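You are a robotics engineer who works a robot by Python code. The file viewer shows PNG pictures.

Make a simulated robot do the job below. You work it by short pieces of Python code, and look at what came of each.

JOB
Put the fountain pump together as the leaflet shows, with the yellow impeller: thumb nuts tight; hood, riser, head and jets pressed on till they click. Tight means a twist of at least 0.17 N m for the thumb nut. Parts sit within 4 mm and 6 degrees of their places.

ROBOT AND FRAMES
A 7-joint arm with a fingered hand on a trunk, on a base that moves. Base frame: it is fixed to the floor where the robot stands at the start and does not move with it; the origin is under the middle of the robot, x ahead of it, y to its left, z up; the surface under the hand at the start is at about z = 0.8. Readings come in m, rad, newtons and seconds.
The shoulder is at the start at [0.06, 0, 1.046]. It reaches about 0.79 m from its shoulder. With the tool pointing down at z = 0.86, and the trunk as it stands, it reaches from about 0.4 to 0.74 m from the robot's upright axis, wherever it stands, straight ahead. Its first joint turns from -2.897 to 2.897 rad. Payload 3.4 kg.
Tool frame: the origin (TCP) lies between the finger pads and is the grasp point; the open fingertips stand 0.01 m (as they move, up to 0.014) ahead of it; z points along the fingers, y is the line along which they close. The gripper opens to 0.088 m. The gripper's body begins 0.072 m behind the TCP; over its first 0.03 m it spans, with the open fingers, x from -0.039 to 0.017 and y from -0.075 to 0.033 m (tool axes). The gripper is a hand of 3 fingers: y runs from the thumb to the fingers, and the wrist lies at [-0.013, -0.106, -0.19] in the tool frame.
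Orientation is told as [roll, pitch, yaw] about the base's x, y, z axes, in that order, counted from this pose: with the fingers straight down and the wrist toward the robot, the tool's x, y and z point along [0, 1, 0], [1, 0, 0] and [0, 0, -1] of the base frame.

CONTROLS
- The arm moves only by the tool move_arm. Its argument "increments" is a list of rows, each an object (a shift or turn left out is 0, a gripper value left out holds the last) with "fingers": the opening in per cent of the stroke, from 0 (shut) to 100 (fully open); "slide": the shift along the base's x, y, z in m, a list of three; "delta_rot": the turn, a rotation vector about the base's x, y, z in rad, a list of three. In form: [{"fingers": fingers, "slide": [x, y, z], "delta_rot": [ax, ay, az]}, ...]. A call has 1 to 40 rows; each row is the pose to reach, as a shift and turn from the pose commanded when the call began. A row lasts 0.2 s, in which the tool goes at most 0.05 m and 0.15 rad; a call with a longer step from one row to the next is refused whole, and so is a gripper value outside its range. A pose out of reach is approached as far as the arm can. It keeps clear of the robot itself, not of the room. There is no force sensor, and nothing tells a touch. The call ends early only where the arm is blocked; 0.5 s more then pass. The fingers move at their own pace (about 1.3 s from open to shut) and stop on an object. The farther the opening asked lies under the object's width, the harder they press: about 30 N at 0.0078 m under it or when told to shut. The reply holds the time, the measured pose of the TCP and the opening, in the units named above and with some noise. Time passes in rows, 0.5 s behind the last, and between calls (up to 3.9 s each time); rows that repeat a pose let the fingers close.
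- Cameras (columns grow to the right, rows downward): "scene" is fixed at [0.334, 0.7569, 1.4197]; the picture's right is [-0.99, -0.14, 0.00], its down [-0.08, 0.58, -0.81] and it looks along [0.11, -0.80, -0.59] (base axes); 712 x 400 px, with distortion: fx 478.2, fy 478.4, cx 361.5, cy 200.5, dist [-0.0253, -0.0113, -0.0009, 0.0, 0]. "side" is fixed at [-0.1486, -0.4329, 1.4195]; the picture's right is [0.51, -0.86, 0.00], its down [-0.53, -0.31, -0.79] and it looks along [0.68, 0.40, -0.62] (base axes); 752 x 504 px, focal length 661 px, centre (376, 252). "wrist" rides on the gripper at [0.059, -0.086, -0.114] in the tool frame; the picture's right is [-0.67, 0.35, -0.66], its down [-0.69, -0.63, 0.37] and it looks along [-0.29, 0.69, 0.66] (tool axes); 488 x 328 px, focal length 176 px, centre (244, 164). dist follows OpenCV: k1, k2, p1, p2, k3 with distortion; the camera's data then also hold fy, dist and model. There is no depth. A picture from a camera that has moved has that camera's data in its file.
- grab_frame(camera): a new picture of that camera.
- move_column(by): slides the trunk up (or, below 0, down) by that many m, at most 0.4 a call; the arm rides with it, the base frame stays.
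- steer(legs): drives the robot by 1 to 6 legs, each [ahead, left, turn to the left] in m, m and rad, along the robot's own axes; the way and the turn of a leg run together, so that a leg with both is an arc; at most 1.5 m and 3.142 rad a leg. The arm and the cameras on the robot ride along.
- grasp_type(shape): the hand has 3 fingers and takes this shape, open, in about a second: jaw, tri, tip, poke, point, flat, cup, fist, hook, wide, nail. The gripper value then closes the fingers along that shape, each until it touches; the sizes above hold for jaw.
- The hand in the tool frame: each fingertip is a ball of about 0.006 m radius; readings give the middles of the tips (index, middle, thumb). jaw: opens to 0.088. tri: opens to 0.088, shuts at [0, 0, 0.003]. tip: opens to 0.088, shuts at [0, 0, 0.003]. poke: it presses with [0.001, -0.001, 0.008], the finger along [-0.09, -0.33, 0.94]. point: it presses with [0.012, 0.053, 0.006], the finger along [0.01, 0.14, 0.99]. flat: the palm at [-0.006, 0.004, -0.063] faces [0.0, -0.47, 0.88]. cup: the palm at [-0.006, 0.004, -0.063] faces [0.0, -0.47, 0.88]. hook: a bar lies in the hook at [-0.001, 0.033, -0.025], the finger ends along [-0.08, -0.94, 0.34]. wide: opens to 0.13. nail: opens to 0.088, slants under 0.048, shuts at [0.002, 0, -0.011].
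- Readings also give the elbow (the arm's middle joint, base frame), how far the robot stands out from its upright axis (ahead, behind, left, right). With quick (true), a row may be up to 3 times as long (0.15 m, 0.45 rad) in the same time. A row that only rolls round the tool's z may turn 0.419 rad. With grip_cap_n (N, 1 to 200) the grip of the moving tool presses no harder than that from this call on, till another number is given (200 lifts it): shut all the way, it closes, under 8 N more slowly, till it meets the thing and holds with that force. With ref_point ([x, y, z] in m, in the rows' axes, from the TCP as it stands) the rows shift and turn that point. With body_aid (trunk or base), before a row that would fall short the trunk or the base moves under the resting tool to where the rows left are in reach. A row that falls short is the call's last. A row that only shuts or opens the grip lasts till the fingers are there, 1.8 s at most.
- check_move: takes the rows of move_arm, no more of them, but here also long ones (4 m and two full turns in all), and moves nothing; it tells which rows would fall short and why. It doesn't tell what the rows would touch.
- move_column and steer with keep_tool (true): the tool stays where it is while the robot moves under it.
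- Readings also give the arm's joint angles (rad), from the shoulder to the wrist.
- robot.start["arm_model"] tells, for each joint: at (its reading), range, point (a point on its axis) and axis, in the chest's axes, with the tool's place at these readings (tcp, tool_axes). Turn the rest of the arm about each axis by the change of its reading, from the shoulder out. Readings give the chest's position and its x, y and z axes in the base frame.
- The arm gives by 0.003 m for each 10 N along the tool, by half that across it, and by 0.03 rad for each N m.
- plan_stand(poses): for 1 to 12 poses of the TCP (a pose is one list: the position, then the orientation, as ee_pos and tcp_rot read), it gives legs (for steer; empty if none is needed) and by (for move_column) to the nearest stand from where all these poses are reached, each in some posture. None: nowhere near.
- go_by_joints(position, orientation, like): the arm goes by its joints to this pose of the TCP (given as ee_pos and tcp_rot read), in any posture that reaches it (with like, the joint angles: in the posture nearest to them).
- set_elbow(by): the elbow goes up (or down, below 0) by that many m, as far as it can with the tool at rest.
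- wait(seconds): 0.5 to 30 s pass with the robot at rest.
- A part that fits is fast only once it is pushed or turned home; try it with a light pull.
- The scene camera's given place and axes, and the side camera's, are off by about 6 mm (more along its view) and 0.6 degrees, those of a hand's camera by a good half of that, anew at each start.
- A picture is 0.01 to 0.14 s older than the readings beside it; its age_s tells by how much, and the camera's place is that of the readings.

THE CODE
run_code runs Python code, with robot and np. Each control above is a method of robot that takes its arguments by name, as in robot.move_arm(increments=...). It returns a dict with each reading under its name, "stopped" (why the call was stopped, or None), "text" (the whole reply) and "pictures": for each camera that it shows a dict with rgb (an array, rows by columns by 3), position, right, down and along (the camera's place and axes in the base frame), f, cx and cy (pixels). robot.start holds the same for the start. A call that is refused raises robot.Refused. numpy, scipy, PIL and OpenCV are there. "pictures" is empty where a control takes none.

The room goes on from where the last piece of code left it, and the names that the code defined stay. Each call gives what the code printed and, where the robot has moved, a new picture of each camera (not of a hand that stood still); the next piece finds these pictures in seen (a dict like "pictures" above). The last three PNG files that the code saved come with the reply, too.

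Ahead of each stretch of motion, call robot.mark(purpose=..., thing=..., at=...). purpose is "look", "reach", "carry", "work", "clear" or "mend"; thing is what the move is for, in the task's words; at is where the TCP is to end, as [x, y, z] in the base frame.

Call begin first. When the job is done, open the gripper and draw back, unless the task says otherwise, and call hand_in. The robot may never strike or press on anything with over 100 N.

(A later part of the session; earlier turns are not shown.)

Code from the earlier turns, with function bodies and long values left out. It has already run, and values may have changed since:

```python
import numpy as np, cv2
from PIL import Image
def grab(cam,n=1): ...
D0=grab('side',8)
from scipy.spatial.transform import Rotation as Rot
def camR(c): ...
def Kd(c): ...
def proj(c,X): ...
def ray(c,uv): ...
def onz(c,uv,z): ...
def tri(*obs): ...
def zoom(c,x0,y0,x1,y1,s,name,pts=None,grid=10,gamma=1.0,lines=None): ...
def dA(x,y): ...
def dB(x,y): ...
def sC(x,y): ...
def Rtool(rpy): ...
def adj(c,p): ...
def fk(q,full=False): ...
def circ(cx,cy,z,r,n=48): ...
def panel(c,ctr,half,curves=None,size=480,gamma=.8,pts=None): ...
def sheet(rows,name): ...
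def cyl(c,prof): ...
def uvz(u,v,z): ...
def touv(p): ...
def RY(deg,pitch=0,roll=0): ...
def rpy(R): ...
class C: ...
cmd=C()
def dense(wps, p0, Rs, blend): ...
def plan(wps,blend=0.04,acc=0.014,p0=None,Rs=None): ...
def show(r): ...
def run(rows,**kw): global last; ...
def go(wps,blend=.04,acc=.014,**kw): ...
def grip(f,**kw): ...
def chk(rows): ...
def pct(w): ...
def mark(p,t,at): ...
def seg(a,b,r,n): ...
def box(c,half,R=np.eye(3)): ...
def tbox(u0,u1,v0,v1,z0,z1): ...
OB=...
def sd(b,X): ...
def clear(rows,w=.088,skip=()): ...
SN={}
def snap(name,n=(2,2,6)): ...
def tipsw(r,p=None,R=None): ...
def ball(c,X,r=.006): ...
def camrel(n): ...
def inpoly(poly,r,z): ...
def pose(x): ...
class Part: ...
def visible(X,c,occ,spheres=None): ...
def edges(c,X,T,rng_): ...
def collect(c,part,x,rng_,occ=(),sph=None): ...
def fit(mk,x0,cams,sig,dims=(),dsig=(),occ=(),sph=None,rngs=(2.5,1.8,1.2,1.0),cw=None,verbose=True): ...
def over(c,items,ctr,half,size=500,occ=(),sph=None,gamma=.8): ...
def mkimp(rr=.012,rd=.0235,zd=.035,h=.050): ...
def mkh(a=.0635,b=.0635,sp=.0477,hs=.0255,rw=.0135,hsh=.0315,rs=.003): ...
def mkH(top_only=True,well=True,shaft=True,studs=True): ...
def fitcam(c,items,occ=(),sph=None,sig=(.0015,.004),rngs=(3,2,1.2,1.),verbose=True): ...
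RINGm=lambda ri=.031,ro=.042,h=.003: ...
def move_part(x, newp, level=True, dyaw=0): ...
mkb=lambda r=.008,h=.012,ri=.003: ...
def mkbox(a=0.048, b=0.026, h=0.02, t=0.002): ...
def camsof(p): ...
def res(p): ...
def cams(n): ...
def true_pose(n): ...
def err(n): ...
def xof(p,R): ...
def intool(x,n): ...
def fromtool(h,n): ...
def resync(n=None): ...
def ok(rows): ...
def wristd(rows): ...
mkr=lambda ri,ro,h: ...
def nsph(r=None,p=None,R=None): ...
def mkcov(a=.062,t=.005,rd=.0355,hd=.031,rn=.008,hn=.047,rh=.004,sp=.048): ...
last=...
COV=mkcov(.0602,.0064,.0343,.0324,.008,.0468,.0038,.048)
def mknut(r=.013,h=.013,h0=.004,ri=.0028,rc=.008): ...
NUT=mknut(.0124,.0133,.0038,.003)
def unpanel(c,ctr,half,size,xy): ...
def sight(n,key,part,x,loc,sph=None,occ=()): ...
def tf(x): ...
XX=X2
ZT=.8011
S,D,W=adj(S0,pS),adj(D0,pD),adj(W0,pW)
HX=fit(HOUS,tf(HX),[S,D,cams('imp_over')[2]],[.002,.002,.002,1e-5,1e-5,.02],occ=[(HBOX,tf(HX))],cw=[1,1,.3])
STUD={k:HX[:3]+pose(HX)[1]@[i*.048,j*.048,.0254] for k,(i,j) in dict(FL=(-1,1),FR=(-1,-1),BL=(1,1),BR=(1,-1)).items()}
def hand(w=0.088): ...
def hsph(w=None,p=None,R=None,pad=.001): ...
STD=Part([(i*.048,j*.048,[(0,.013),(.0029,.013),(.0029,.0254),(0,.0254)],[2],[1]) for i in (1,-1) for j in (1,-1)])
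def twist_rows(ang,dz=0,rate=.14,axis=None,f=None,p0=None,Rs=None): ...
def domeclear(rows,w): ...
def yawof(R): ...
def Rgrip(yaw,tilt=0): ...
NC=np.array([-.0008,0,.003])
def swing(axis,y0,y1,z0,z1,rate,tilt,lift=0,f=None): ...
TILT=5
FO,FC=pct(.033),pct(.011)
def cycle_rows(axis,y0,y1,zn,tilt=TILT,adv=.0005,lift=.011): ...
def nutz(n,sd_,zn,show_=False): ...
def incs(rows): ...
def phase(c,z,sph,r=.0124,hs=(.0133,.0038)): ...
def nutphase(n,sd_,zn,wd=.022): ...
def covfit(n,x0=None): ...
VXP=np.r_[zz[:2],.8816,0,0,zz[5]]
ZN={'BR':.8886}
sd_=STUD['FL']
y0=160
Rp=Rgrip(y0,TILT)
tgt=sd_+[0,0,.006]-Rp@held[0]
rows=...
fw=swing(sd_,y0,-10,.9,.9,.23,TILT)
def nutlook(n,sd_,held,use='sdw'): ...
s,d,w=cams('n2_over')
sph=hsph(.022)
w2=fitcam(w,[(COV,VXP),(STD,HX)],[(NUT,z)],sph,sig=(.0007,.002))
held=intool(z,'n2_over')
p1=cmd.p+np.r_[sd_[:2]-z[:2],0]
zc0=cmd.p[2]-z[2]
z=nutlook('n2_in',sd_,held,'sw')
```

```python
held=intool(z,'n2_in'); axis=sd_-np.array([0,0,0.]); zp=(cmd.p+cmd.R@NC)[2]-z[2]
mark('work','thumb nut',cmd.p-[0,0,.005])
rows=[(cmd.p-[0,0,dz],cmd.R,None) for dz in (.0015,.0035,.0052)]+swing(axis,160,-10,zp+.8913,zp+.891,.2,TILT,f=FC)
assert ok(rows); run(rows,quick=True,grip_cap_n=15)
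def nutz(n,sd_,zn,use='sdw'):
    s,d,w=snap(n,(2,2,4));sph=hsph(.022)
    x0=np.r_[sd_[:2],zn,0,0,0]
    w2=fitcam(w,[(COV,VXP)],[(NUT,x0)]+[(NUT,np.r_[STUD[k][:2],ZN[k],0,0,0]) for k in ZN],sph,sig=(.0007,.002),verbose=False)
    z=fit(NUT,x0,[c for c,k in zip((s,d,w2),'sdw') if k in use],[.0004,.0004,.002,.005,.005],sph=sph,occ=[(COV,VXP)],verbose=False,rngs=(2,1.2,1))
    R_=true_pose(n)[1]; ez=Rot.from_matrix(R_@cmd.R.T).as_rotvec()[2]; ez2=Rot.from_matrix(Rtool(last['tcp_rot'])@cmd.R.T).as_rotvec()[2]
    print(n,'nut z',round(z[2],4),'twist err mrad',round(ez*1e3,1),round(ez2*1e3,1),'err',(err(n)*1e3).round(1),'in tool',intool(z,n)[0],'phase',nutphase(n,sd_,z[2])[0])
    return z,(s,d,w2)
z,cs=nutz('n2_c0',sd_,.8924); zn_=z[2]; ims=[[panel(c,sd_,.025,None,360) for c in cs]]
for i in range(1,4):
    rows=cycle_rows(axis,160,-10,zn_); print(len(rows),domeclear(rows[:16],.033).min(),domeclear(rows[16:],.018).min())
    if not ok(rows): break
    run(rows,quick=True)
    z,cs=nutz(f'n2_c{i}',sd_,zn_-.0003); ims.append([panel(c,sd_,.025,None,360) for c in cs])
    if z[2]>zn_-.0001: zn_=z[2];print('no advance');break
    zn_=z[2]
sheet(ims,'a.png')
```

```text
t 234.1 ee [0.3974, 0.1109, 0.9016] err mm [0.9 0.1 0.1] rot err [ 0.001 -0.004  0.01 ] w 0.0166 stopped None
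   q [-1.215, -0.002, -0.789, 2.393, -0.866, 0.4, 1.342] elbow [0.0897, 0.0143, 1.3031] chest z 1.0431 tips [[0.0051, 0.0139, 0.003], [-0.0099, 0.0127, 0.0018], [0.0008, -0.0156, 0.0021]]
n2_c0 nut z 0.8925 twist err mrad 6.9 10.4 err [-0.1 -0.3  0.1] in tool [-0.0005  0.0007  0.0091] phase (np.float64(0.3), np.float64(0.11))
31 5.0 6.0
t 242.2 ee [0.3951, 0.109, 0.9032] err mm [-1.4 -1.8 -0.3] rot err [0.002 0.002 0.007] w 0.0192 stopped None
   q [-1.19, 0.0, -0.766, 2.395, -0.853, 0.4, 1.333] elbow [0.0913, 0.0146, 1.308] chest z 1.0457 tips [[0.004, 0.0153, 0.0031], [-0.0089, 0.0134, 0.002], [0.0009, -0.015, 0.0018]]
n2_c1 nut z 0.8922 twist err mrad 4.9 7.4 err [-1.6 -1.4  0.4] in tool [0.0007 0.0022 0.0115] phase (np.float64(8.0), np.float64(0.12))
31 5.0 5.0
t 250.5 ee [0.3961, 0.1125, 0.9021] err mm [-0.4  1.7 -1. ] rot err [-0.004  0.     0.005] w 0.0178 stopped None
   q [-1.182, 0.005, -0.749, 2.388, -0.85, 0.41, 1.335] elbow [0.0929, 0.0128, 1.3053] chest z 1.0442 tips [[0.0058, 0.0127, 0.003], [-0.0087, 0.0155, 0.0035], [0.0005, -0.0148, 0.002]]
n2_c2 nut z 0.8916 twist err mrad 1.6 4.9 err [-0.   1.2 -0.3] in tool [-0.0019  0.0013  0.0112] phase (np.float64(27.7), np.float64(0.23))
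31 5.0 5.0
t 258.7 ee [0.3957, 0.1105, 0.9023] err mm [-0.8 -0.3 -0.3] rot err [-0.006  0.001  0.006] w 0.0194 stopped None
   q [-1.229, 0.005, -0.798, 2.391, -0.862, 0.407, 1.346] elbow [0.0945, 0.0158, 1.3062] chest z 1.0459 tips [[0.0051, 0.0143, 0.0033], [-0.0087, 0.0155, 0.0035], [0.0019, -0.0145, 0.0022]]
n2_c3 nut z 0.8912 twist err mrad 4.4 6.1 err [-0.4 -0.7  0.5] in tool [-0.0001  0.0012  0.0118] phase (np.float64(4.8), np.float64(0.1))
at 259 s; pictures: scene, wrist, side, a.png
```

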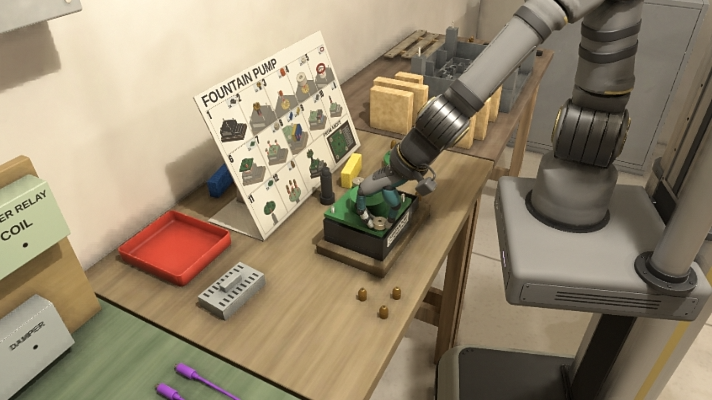

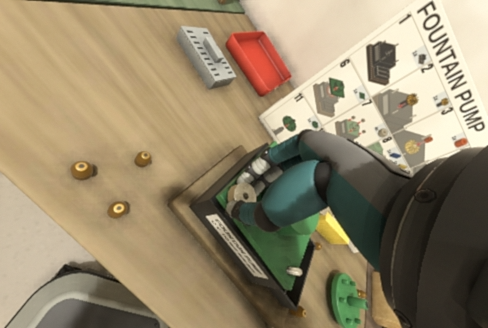

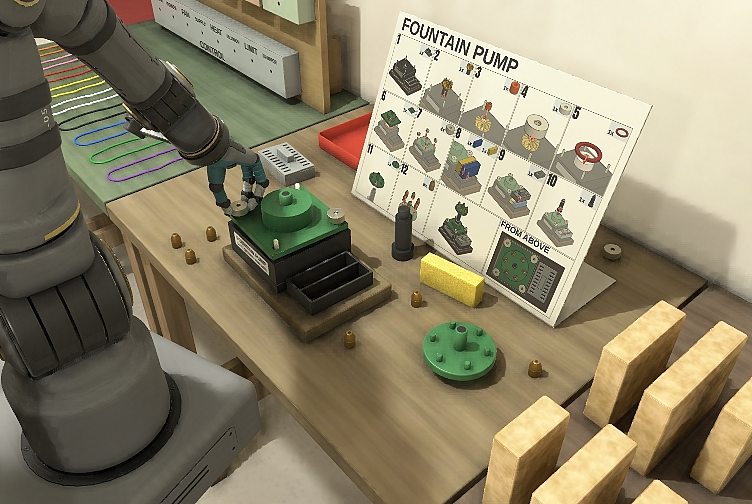

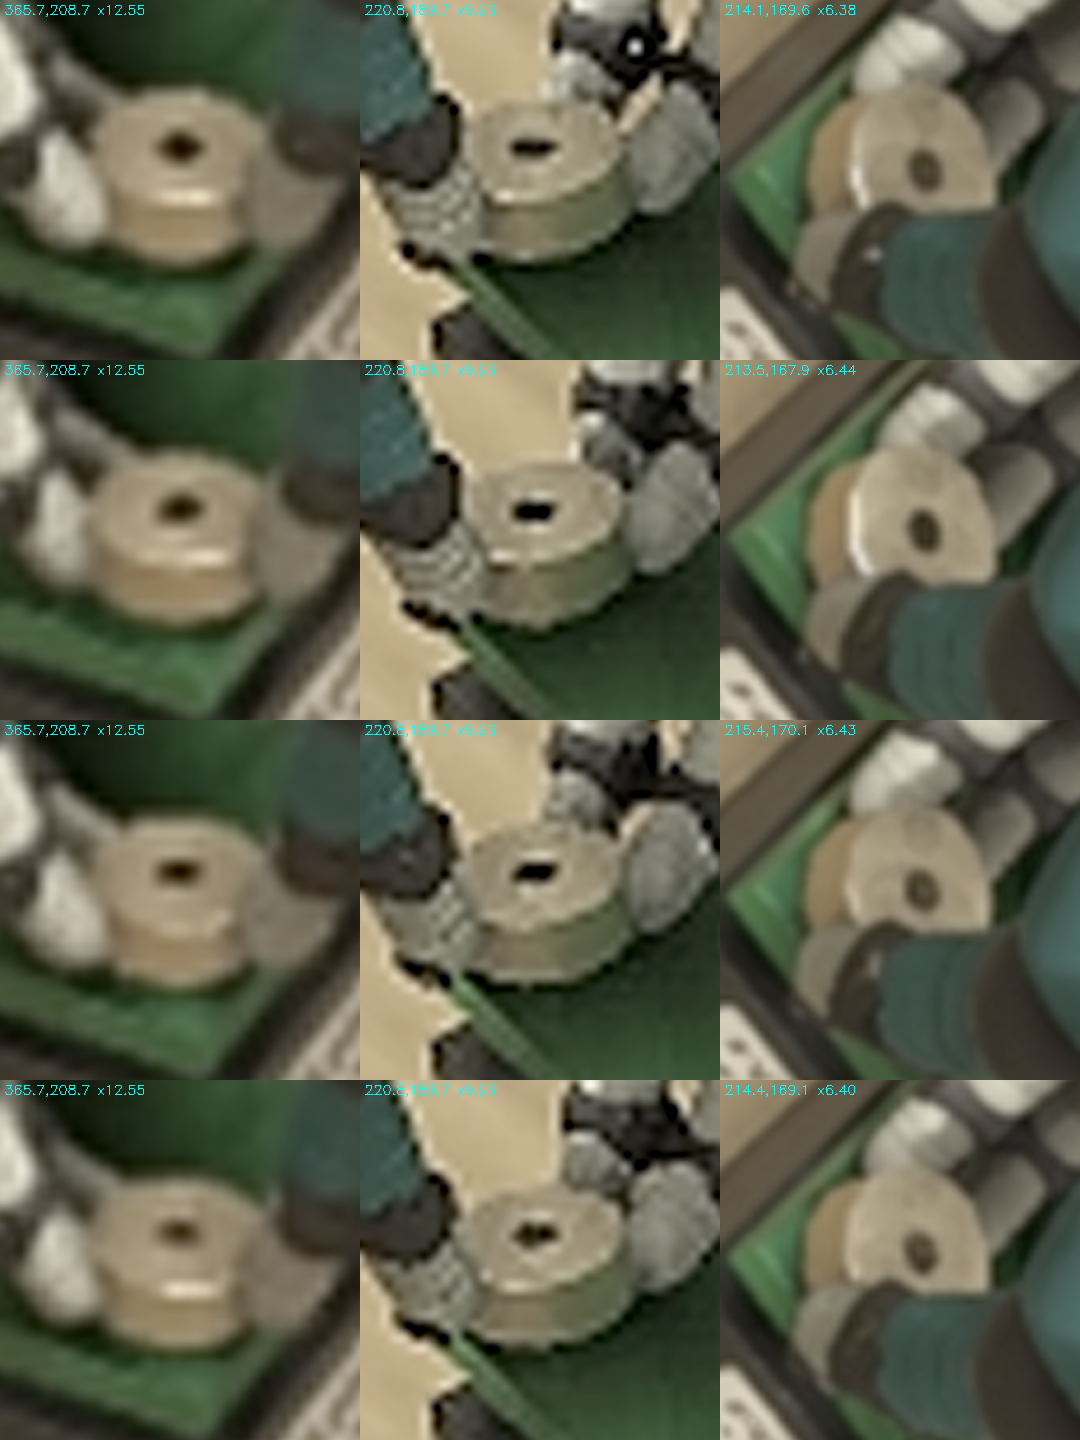

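```python
ims=[];ON=['BR','FL']
for i in range(4,11):
    rows=cycle_rows(axis,157,-8,zn_,adv=.0004)
    if not ok(rows): break
    run(rows,quick=True,grip_cap_n=15)
    z,cs=nutz(f'n2_c{i}',sd_,zn_-.0002); ims.append([panel(c,sd_,.022,None,330) for c in cs]); covfit(f'n2_c{i}')
    if z[2]>zn_-.0002 or z[2]<.8883: zn_=z[2];print('stop');break
    zn_=z[2]
sheet(ims[-4:],'a.png')
```

```text
t 267.1 ee [0.3947, 0.1084, 0.9028] err mm [-1.8 -2.4  0.5] rot err [0.001 0.002 0.007] w 0.0168 stopped None
   q [-1.265, -0.002, -0.853, 2.4, -0.848, 0.374, 1.286] elbow [0.0895, 0.0104, 1.3049] chest z 1.0459 tips [[0.0061, 0.0152, 0.003], [-0.0085, 0.0136, 0.0033], [-0.0006, -0.0149, 0.0026]]
n2_c4 nut z 0.8908 twist err mrad 3.3 6.5 err [-0.7 -2.   0.4] in tool [0.0012 0.0015 0.0119] phase (np.float64(25.0), np.float64(0.11))
   cover tilt [0.6 0.4] {'FL': 0.8891, 'FR': 0.8883, 'BL': 0.8881, 'BR': 0.8874}
t 275.5 ee [0.3962, 0.1112, 0.9014] err mm [-0.3  0.4 -0.5] rot err [ 0.001 -0.003  0.006] w 0.0157 stopped None
   q [-1.236, 0.0, -0.815, 2.398, -0.86, 0.377, 1.309] elbow [0.0924, 0.0153, 1.3044] chest z 1.0457 tips [[0.0046, 0.0132, 0.0047], [-0.0089, 0.0131, 0.0015], [-0.0006, -0.0149, 0.0026]]
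n2_c5 nut z 0.8902 twist err mrad 4.0 5.5 err [-0.4  1.5 -0.1] in tool [-0.0021  0.0016  0.0115] phase (np.float64(16.7), np.float64(0.09))
   cover tilt [0.6 0.3] {'FL': 0.889, 'FR': 0.8883, 'BL': 0.8881, 'BR': 0.8874}
t 283.8 ee [0.3954, 0.1096, 0.9006] err mm [-1.1 -1.2 -0.6] rot err [0.001 0.002 0.004] w 0.0175 stopped None
   q [-1.264, -0.005, -0.848, 2.402, -0.862, 0.377, 1.306] elbow [0.0903, 0.0136, 1.3048] chest z 1.0441 tips [[0.0048, 0.0155, 0.0037], [-0.0092, 0.013, 0.003], [-0.0006, -0.0149, 0.0026]]
n2_c6 nut z 0.8896 twist err mrad 2.9 3.5 err [-1.6  0.1 -0.4] in tool [-0.0004  0.0027  0.011 ] phase (np.float64(5.6), np.float64(0.16))
   cover tilt [0.6 0.3] {'FL': 0.889, 'FR': 0.8882, 'BL': 0.8881, 'BR': 0.8873}
t 291.9 ee [0.3963, 0.1117, 0.9012] err mm [-0.2  0.9  0.5] rot err [-0.003  0.     0.004] w 0.0182 stopped None
   q [-1.29, 0.005, -0.871, 2.398, -0.853, 0.375, 1.3] elbow [0.0877, 0.0152, 1.3058] chest z 1.0454 tips [[0.0048, 0.0128, 0.003], [-0.0097, 0.0142, 0.0027], [0.0013, -0.0144, 0.0025]]
n2_c7 nut z 0.889 twist err mrad 2.4 3.9 err [-0.2  0.5 -0.2] in tool [-0.0008  0.0013  0.0114] phase (np.float64(25.1), np.float64(0.05))
   cover tilt [0.4 0.2] {'FL': 0.8885, 'FR': 0.888, 'BL': 0.8879, 'BR': 0.8874}
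t 299.9 ee [0.3952, 0.11, 0.9001] err mm [-1.3 -0.8  0. ] rot err [-0.002  0.005  0.005] w 0.0183 stopped None
   q [-1.29, 0.005, -0.873, 2.398, -0.843, 0.375, 1.29] elbow [0.0939, 0.0145, 1.3055] chest z 1.0447 tips [[0.0057, 0.0151, 0.003], [-0.0097, 0.0142, 0.0027], [-0.0005, -0.0148, 0.0011]]
n2_c8 nut z 0.8886 twist err mrad 5.0 4.9 err [-2.1 -1.3 -0.4] in tool [0.001  0.0026 0.0109] phase (np.float64(24.6), np.float64(0.08))
   cover tilt [0.2 0.2] {'FL': 0.8881, 'FR': 0.8879, 'BL': 0.8877, 'BR': 0.8874}
t 308.1 ee [0.3976, 0.1151, 0.9002] err mm [1.1 4.3 0.5] rot err [ 0.005 -0.002  0.008] w 0.0114 stopped None
   q [-1.365, 0.016, -0.942, 2.395, -0.841, 0.361, 1.299] elbow [0.0909, 0.0193, 1.304] chest z 1.0446 tips [[0.0053, 0.006, 0.0017], [-0.0098, 0.0128, 0.0027], [0.0071, 0.0007, -0.0024]]
n2_c9 nut z 0.8867 twist err mrad 8.5 8.2 err [1.  5.  0.1] in tool [-0.006   0.0007  0.013 ] phase (np.float64(8.4), np.float64(0.15))
   cover tilt [0.2 0.2] {'FL': 0.888, 'FR': 0.8878, 'BL': 0.8876, 'BR': 0.8874}
stop
at 308 s; pictures: scene, wrist, side, a.png
```

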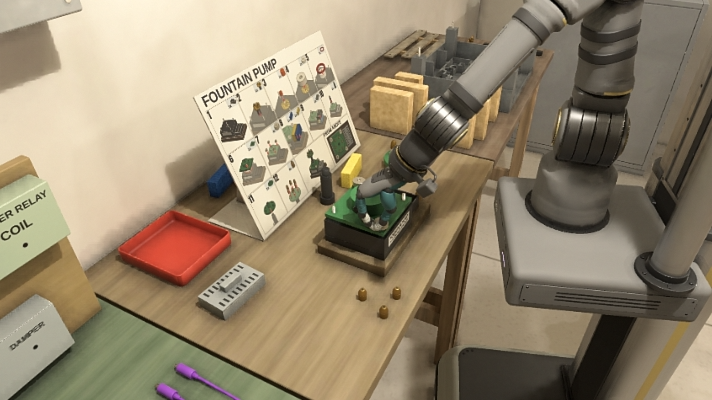

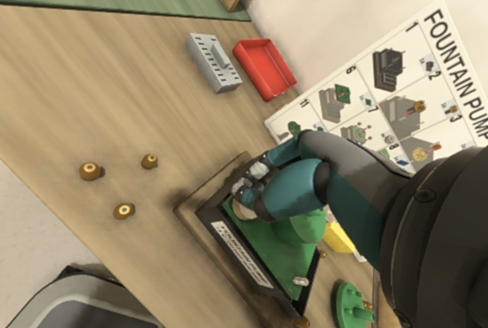

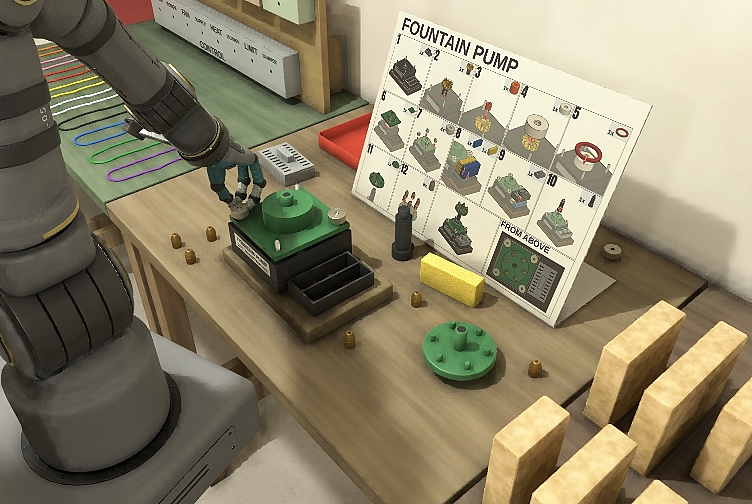

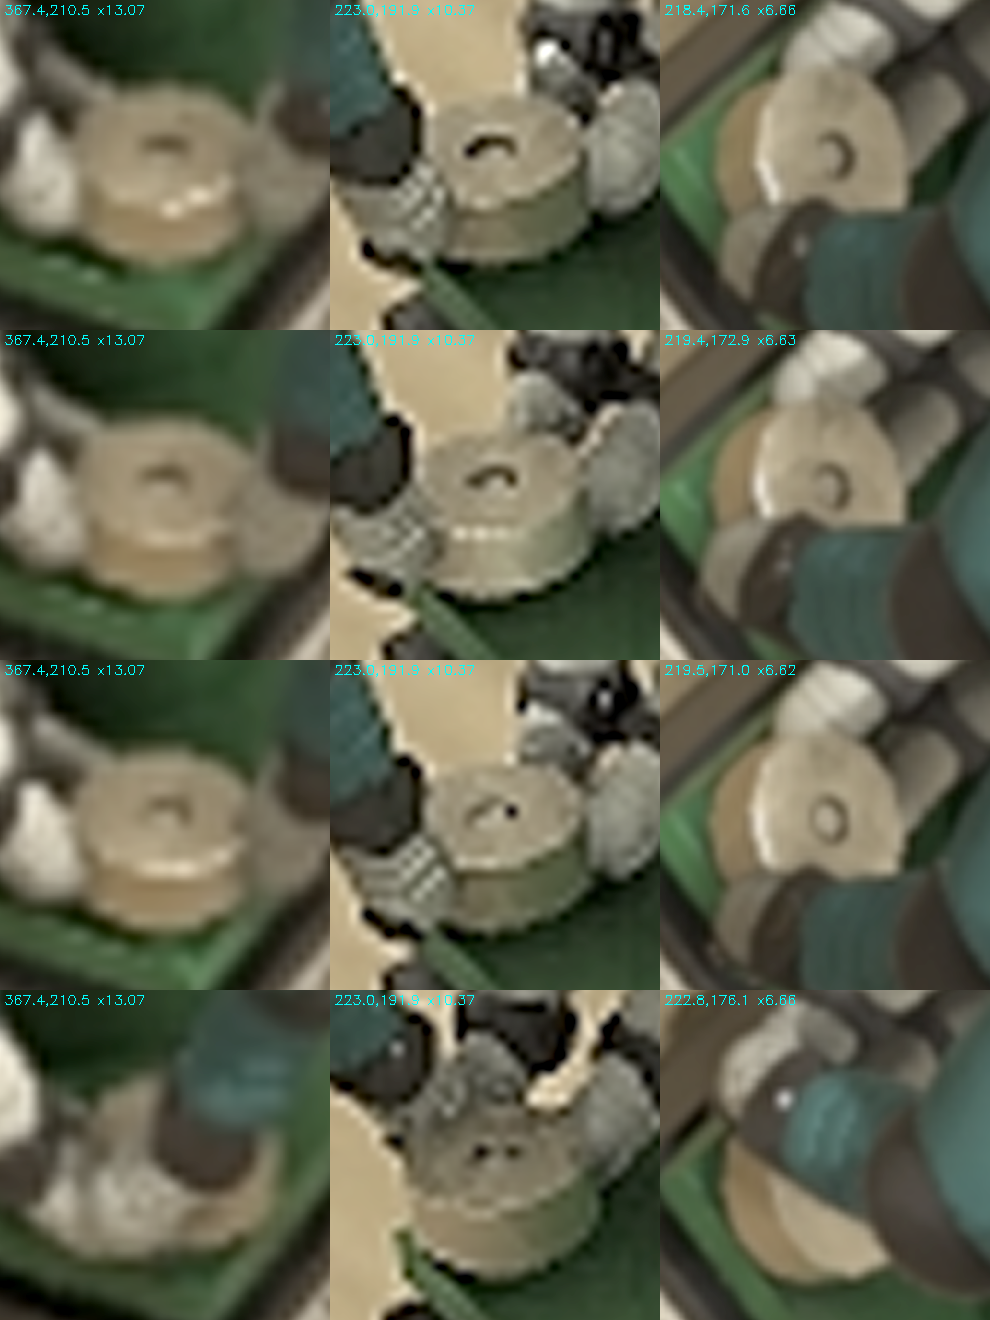

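```python
grip(pct(.036))
s,d,w=snap('n2_open');print(err('n2_open'));sph=hsph(.036)
def mkbase():
    a=.0618;k=[(a,a),(a,-a),(-a,-a),(-a,a)]
    return Part(boxes=[((0,0,-.0255),(a,a,.0255))])
HB=mkbase()
def pumpfit(n,x0,use='sd'):
    cs=[c for c,k in zip(cams(n),'sdw') if k in use]; sph=hsph(.036,SN[n]['p'],SN[n]['R'],pad=.003)
    return fit(PUMP,x0,cs,[.003,.003,1e-5,1e-5,1e-5,.03],sph=sph,occ=[(COV,VXP)],rngs=(3,2,1.2,1))
def loc(p): return (np.array(p)-HX[:3])@pose(HX)[1]
rim=[loc(XX[k]) for k in ('rimFL','rimFR','rimBR','rimBL')];print(np.array(rim))
print([loc(onz(D,uv,.8)) for uv in [(305.7,341.8),(391.3,295.5),(224.2,259.5)]],[loc(onz(S,uv,.8)) for uv in [(383.3,277),(317.5,251.5)]],loc(tri((S,(383,270)),(D,(223,249.5)))[0]))
a=zoom(D0,215,180,400,350,5,None);b=zoom(d,215,180,400,350,5,None);Image.fromarray(np.hstack([a,b])).save('a.png')
```

```text
t 309.2 ee [0.3961, 0.1111, 0.8993] err mm [-0.4  0.3 -0.4] rot err [-0.001 -0.001  0.006] w 0.037 stopped None
   q [-1.365, 0.01, -0.946, 2.398, -0.853, 0.37, 1.304] elbow [0.0915, 0.0167, 1.3026] chest z 1.0442 tips [[0.004, 0.024, 0.0028], [-0.0099, 0.0244, 0.0034], [-0.0009, -0.0255, 0.0016]]
[-0.0005  0.0001 -0.0005]
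[[-0.0501 -0.0666 -0.0272]
 [-0.0497 -0.1258 -0.0272]
 [ 0.0499 -0.1255 -0.0275]
 [ 0.05   -0.0668 -0.0272]]
[array([-0.0696, -0.137 , -0.075 ]), array([ 0.073 , -0.1381, -0.075 ]), array([-0.0704,  0.0786, -0.075 ])] [array([-0.0691,  0.0721, -0.075 ]), array([ 0.0735,  0.0718, -0.075 ])] [-0.0702  0.0758 -0.054 ]
at 309 s; pictures: scene, wrist, side, a.png
```

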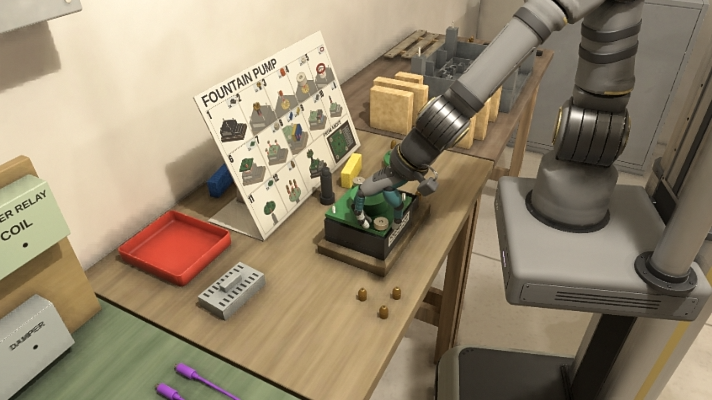

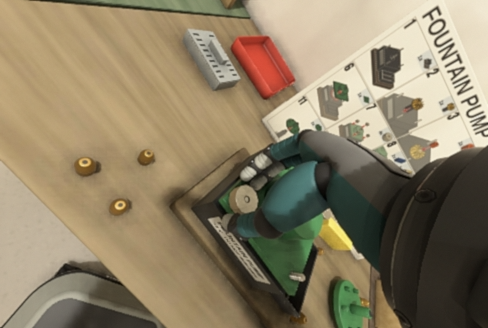

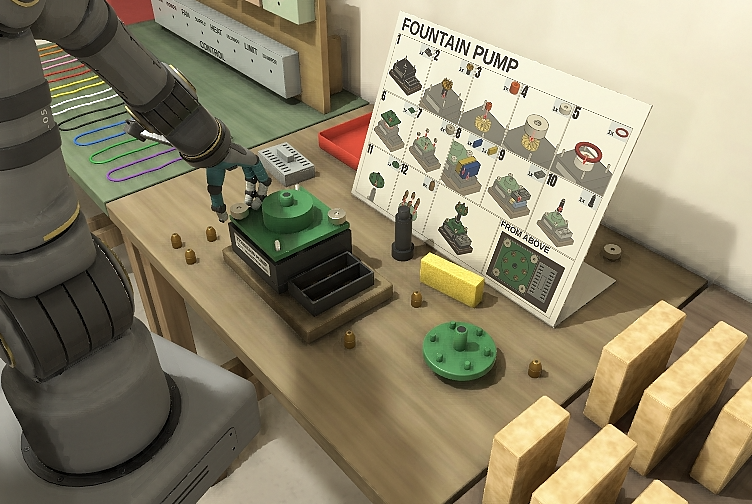

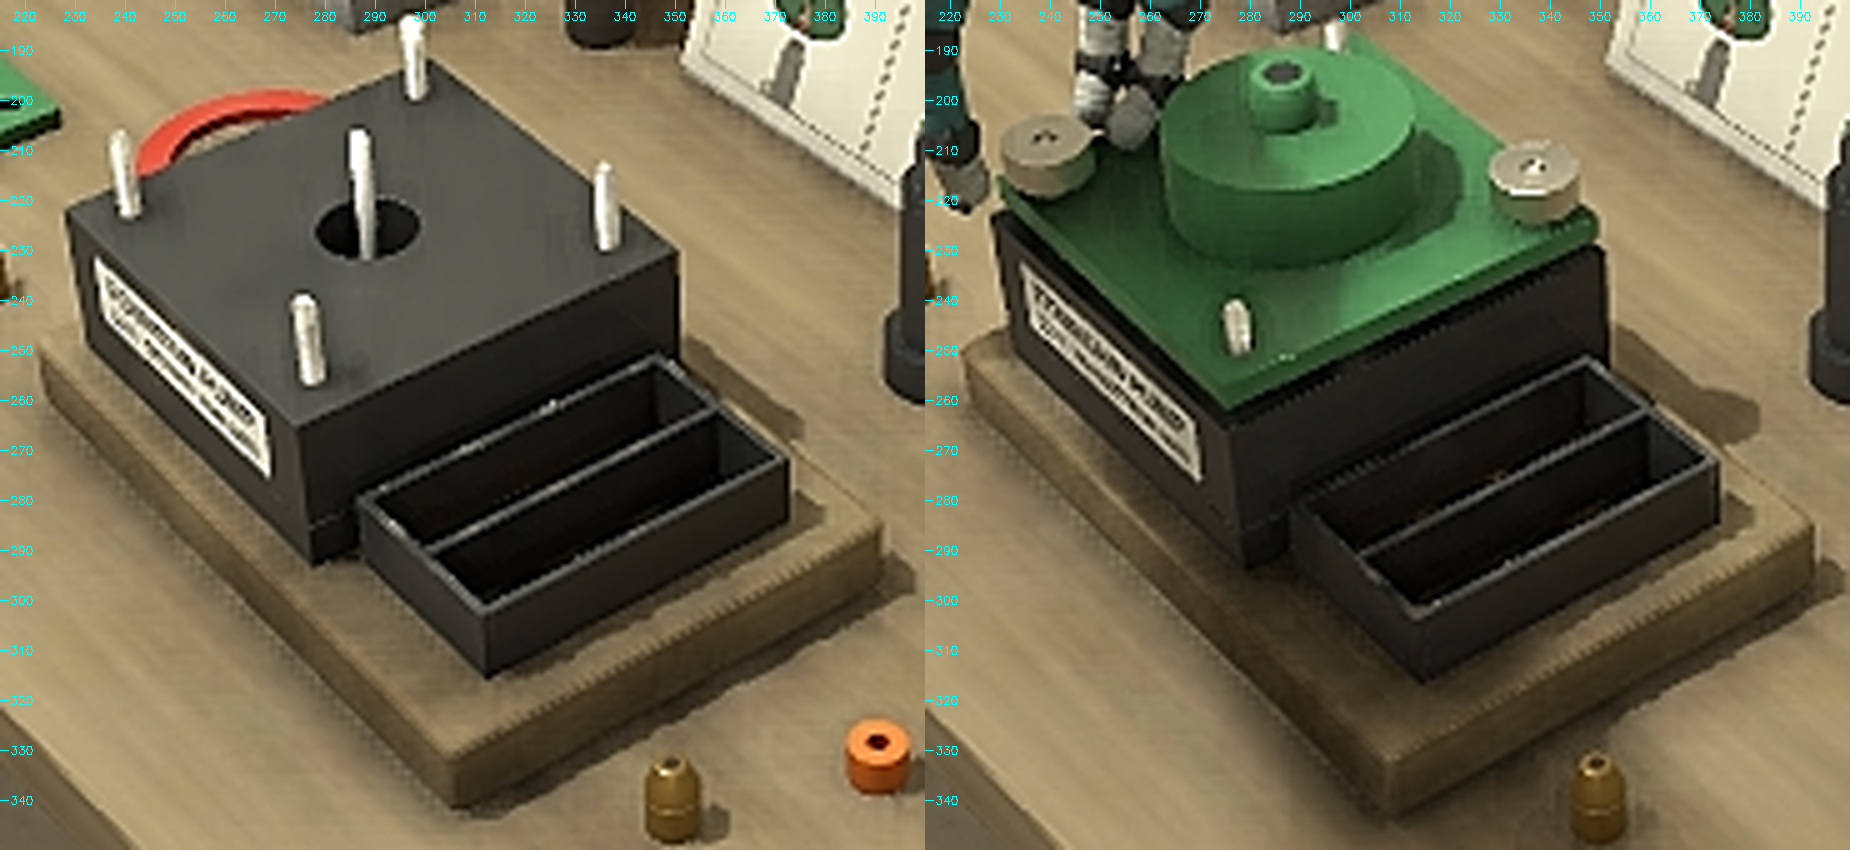

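```python
def mkpump(a=.0618,hh=.051,fa=.05,f0=-.0667,f1=-.1257,fz=-.0272,ba=.0712,b0=.0735,b1=-.1375,t=.003):
    P=Part(boxes=[((0,0,-hh/2),(a,a,hh/2)),((0,(f0+f1)/2,(fz-hh)/2),(fa,(f0-f1)/2,(hh+fz)/2)),((0,(b0+b1)/2,(-hh-.075)/2),(ba,(b0-b1)/2,(.075-hh)/2))])
    return P
zp_=fit(mkpump,HX,[S,D,cams('bush_pre')[2],cams('n1_over')[2]],[1e-5]*6,dims=[.0618,.053,.05,-.0667,-.1257,-.0272,.0712,.0735,-.1375],dsig=[.0001]+[.002]*8,cw=[1,1,.3,.3],sph=None)
PD=zp_[6:];PUMP=mkpump(*PD)
h0=fit(PUMP,HX,[S,D],[.003,.003,1e-5,1e-5,1e-5,.03]); HX0=HX.copy()
def update_pump(n,use='sd',wd=.036):
    global HX,STUD,VXP
    cs=[c for c,k in zip(cams(n),'sdw') if k in use]; sph=hsph(wd,SN[n]['p'],SN[n]['R'],pad=.003)
    h=fit(PUMP,HX+(h0-HX0),cs,[.003,.003,1e-5,1e-5,1e-5,.03],sph=sph,occ=[(COV,VXP)],rngs=(3,2,1.2,1),verbose=False)-(h0-HX0)
    print('pump moved',((h-HX)[:2]*1e3).round(1),np.degrees((h-HX)[5]).round(2),'total',((h-HX0)[:2]*1e3).round(1),np.degrees((h-HX0)[5]).round(2))
    VXP=VXP+np.r_[(h-HX)[:2],0,0,0,(h-HX)[5]]; HX=h
    STUD={k:HX[:3]+pose(HX)[1]@[i*.048,j*.048,.0254] for k,(i,j) in dict(FL=(-1,1),FR=(-1,-1),BL=(1,1),BR=(1,-1)).items()}
    OB['pump']=box([HX[0],HX[1],.84],[.062,.062,.048],pose(HX)[1])
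update_pump('n2_open'); zz=covfit('n2_open'); print(zz)
VXP=zz.copy()
for k in ('FL','BR'):
    z=fit(NUT,np.r_[STUD[k][:2],.8885,0,0,0],[s,d],[.001,.001,.002,.005,.005],sph=sph,occ=[(COV,VXP)]);print(k,(z[:3]-STUD[k])*1e3)
sheet([[over(c,[(PUMP,HX),(COV,VXP)],HX[:3]+[-.01,-.03,-.02],.13,700,sph=sph) for c in (s,d)]],'a.png')
```

```text
fit [0.4242 0.0483 0.875 ] tilt [ -0.    0.  -20.5] dims [ 0.0618  0.0539  0.0498 -0.0669 -0.1259 -0.0272  0.0713  0.0765 -0.1389] sd mm [0.01 0.01 0.01] [0. 0. 0.] n [584, 914, 394, 327]
fit [0.4243 0.0483 0.875 ] tilt [ -0.    0.  -20.5] dims [] sd mm [0.05 0.06 0.01] [0. 0. 0.] n [590, 915]
pump moved [-1.2 -1.9] 0.63 total [-1.2 -1.9] 0.63
   cover tilt [0.2 0.3] {'FL': 0.8882, 'FR': 0.888, 'BL': 0.8875, 'BR': 0.8874}
[ 0.4233  0.0461  0.8814  0.0034  0.0056 -0.3614]
fit [0.3941 0.1077 0.8889] tilt [-0. -0.  0.] dims [] sd mm [0.2  0.21 0.18] [0.3 0.3 0. ] n [57, 66]
FL [ -0.1362  -0.1527 -11.5216]
fit [ 0.4518 -0.0151  0.8887] tilt [ 0. -0.  0.] dims [] sd mm [0.32 0.27 0.3 ] [0.3 0.3 0. ] n [17, 68]
BR [ -0.0869  -0.0582 -11.6847]
at 309 s; pictures: a.png
```

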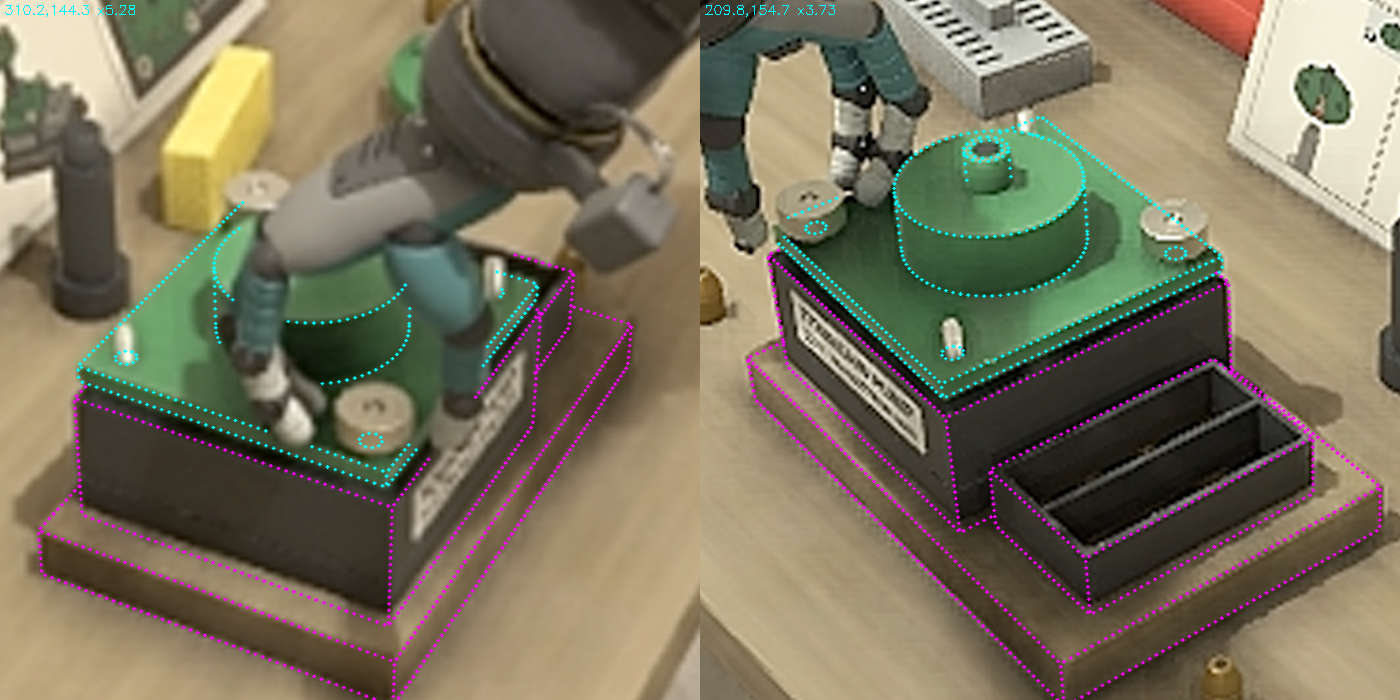

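```python
w=cams('ring_pre2')[2]; a=zoom(w,270,50,400,170,6,None,gamma=.8); 
w1=cams('ring_dn2')[2]; b=zoom(w1,270,30,400,150,6,None,gamma=.8); Image.fromarray(np.hstack([a,b])).save('a.png')
zoom(S,150,130,270,240,9,'b.png',gamma=.7)
zoom(cams('n1_c9')[1],540,80,752,340,5,'c.png',gamma=.7)
```

```text
at 309 s; pictures: a.png, b.png, c.png
```

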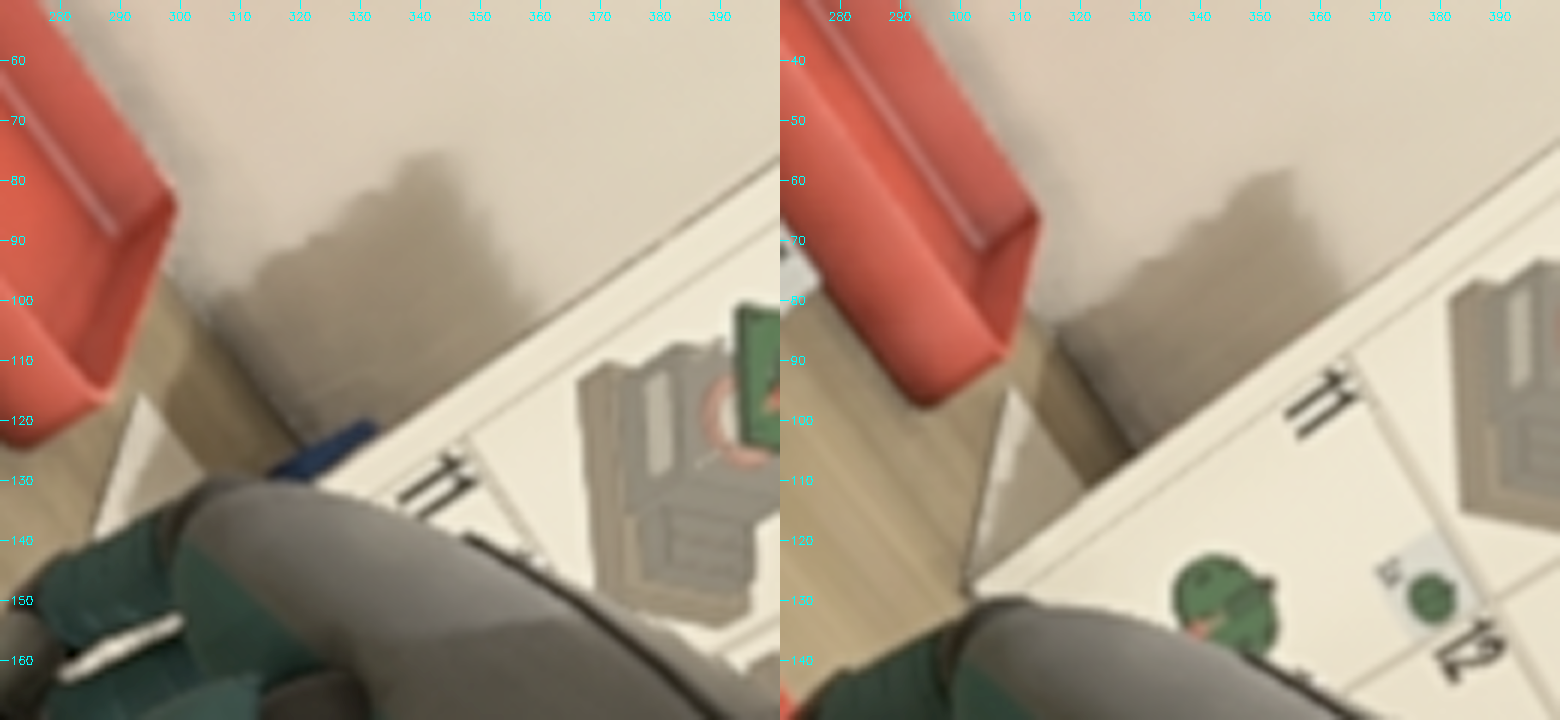

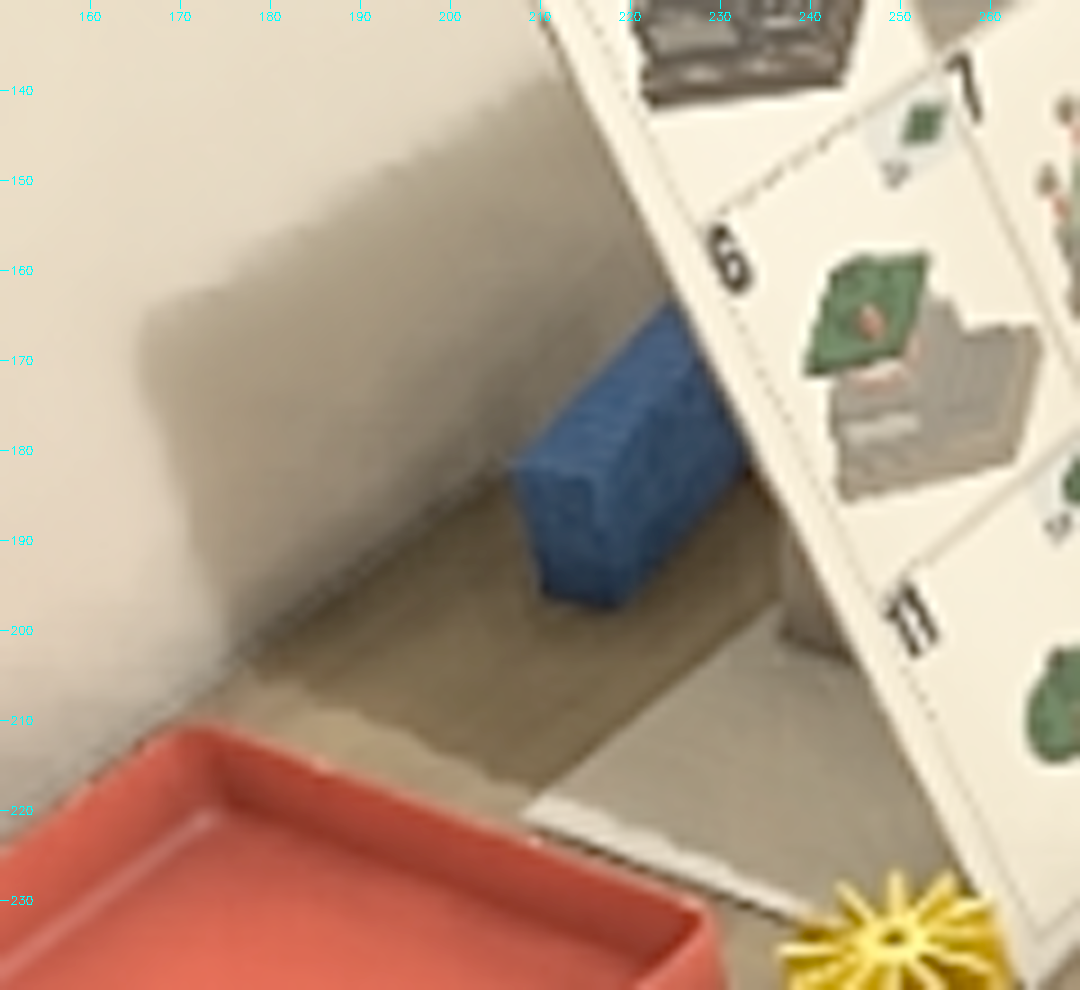

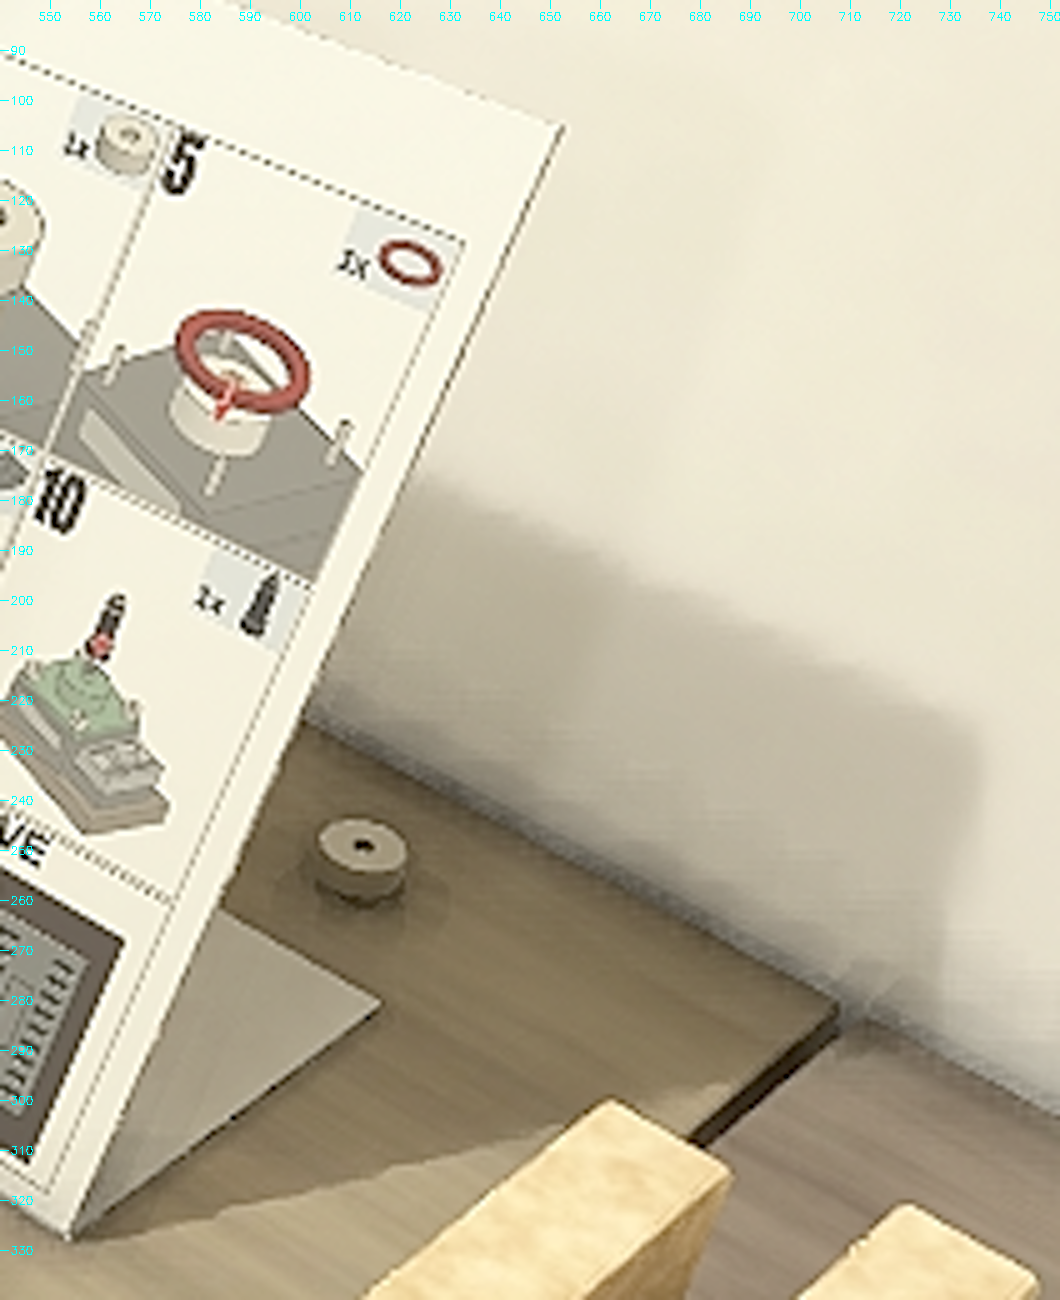

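```python
X,e=tri((S,(165,165)),(w,(344.5,74.5)),(w1,(355.5,57.5)));print('shadow corner',touv(X),e)
d=cams('n1_c9')[1]
for n,X in [('BL',XX['leaf_BL']),('BR',XX['leaf_BR']),('TR',tri((S,(319.4,30.8)),(D,(652.7,105)))[0]),('TL',tri((S,(193,97)),(d,(401,10.5)))[0]),
  ('plate BR',onz(D,(616,280.5),.802)),('plate BL',onz(S,(208,221),.802)),('strut',onz(S,(236.5,200.8),.802)),('strut2',onz(S,(244,203.5),.802)),('table BR',onz(D,(707.5,281.5),.8)),('back',onz(D,(601,225),.8)),('backS',onz(S,(177,203),.8)),('FR',onz(S,(493,163),.8)),('FL',onz(D,(106,204),.8)),
  ('blueA',onz(S,(210,196.5),.8)),('blueB',onz(S,(219,197.5),.8)),('blueC',onz(S,(233.5,182),.8)),('blue top',tri((S,(207,181.7)),(w,(332,120)))[0]),('nut3',onz(D,(612.7,249),ZT+.0133))]:
    print(n,touv(X))
# where is a nut hidden from every picture so far?
def hidden(c,X):
    # segment from camera to X crosses the leaflet board?
    b=OB['leaflet'];A=(c['position']-b[0])@b[2];B=(X-b[0])@b[2];t=A[0]/(A[0]-B[:,0]);Q=A+(B-A)*t[:,None]
    return (t>0)&(t<1)&(np.abs(Q[:,1])<b[1][1])&(np.abs(Q[:,2])<b[1][2])
vv=np.arange(-.14,.28,.005)
for u_ in (.74,.77,.80):
    X=np.array([uvz(u_,v_,.81) for v_ in vv]); h=hidden(S,X)&hidden(D,X); print(u_,vv[h].min(),vv[h].max())
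# legs
print([touv(onz(S,uv,0)) for uv in [(434,362),(446,350)]])
zoom(cams('n2_grip')[2],0,0,488,328,3,'a.png',gamma=.7,grid=20);zoom(cams('n2_over')[2],0,0,488,328,3,'b.png',gamma=.7,grid=20)
```

```text
shadow corner [0.8252 0.2592 0.8977] [array([ 0.2, -0.3]), array([ 0.2, -0.1]), array([-0.6, -0.1])]
BL [0.569  0.2768 0.8047]
BR [ 0.5739 -0.1445  0.8046]
TR [ 0.6794 -0.1412  1.0862]
TL [0.6754 0.2789 1.0864]
plate BR [ 0.7189 -0.1413  0.802 ]
plate BL [0.7135 0.2797 0.802 ]
strut [0.7064 0.1957 0.802 ]
strut2 [0.6852 0.1961 0.802 ]
table BR [ 0.8191 -0.226   0.8   ]
back [ 0.8186 -0.047   0.8   ]
backS [0.8212 0.2605 0.8   ]
FR [ 0.2439 -0.2206  0.8   ]
FL [0.2412 0.5193 0.8   ]
blueA [0.7725 0.208  0.8   ]
blueB [0.7518 0.2017 0.8   ]
blueC [0.7632 0.1378 0.8   ]
blue top [0.7714 0.206  0.8408]
nut3 [ 0.7619 -0.1034  0.8144]
0.74 -0.07999999999999996 0.15500000000000025
0.77 -0.06999999999999995 0.13500000000000023
0.8 -0.05999999999999994 0.11000000000000021
[array([ 0.3101, -0.1765,  0.    ]), array([ 0.2897, -0.2424,  0.    ])]
at 309 s; pictures: a.png, b.png
```

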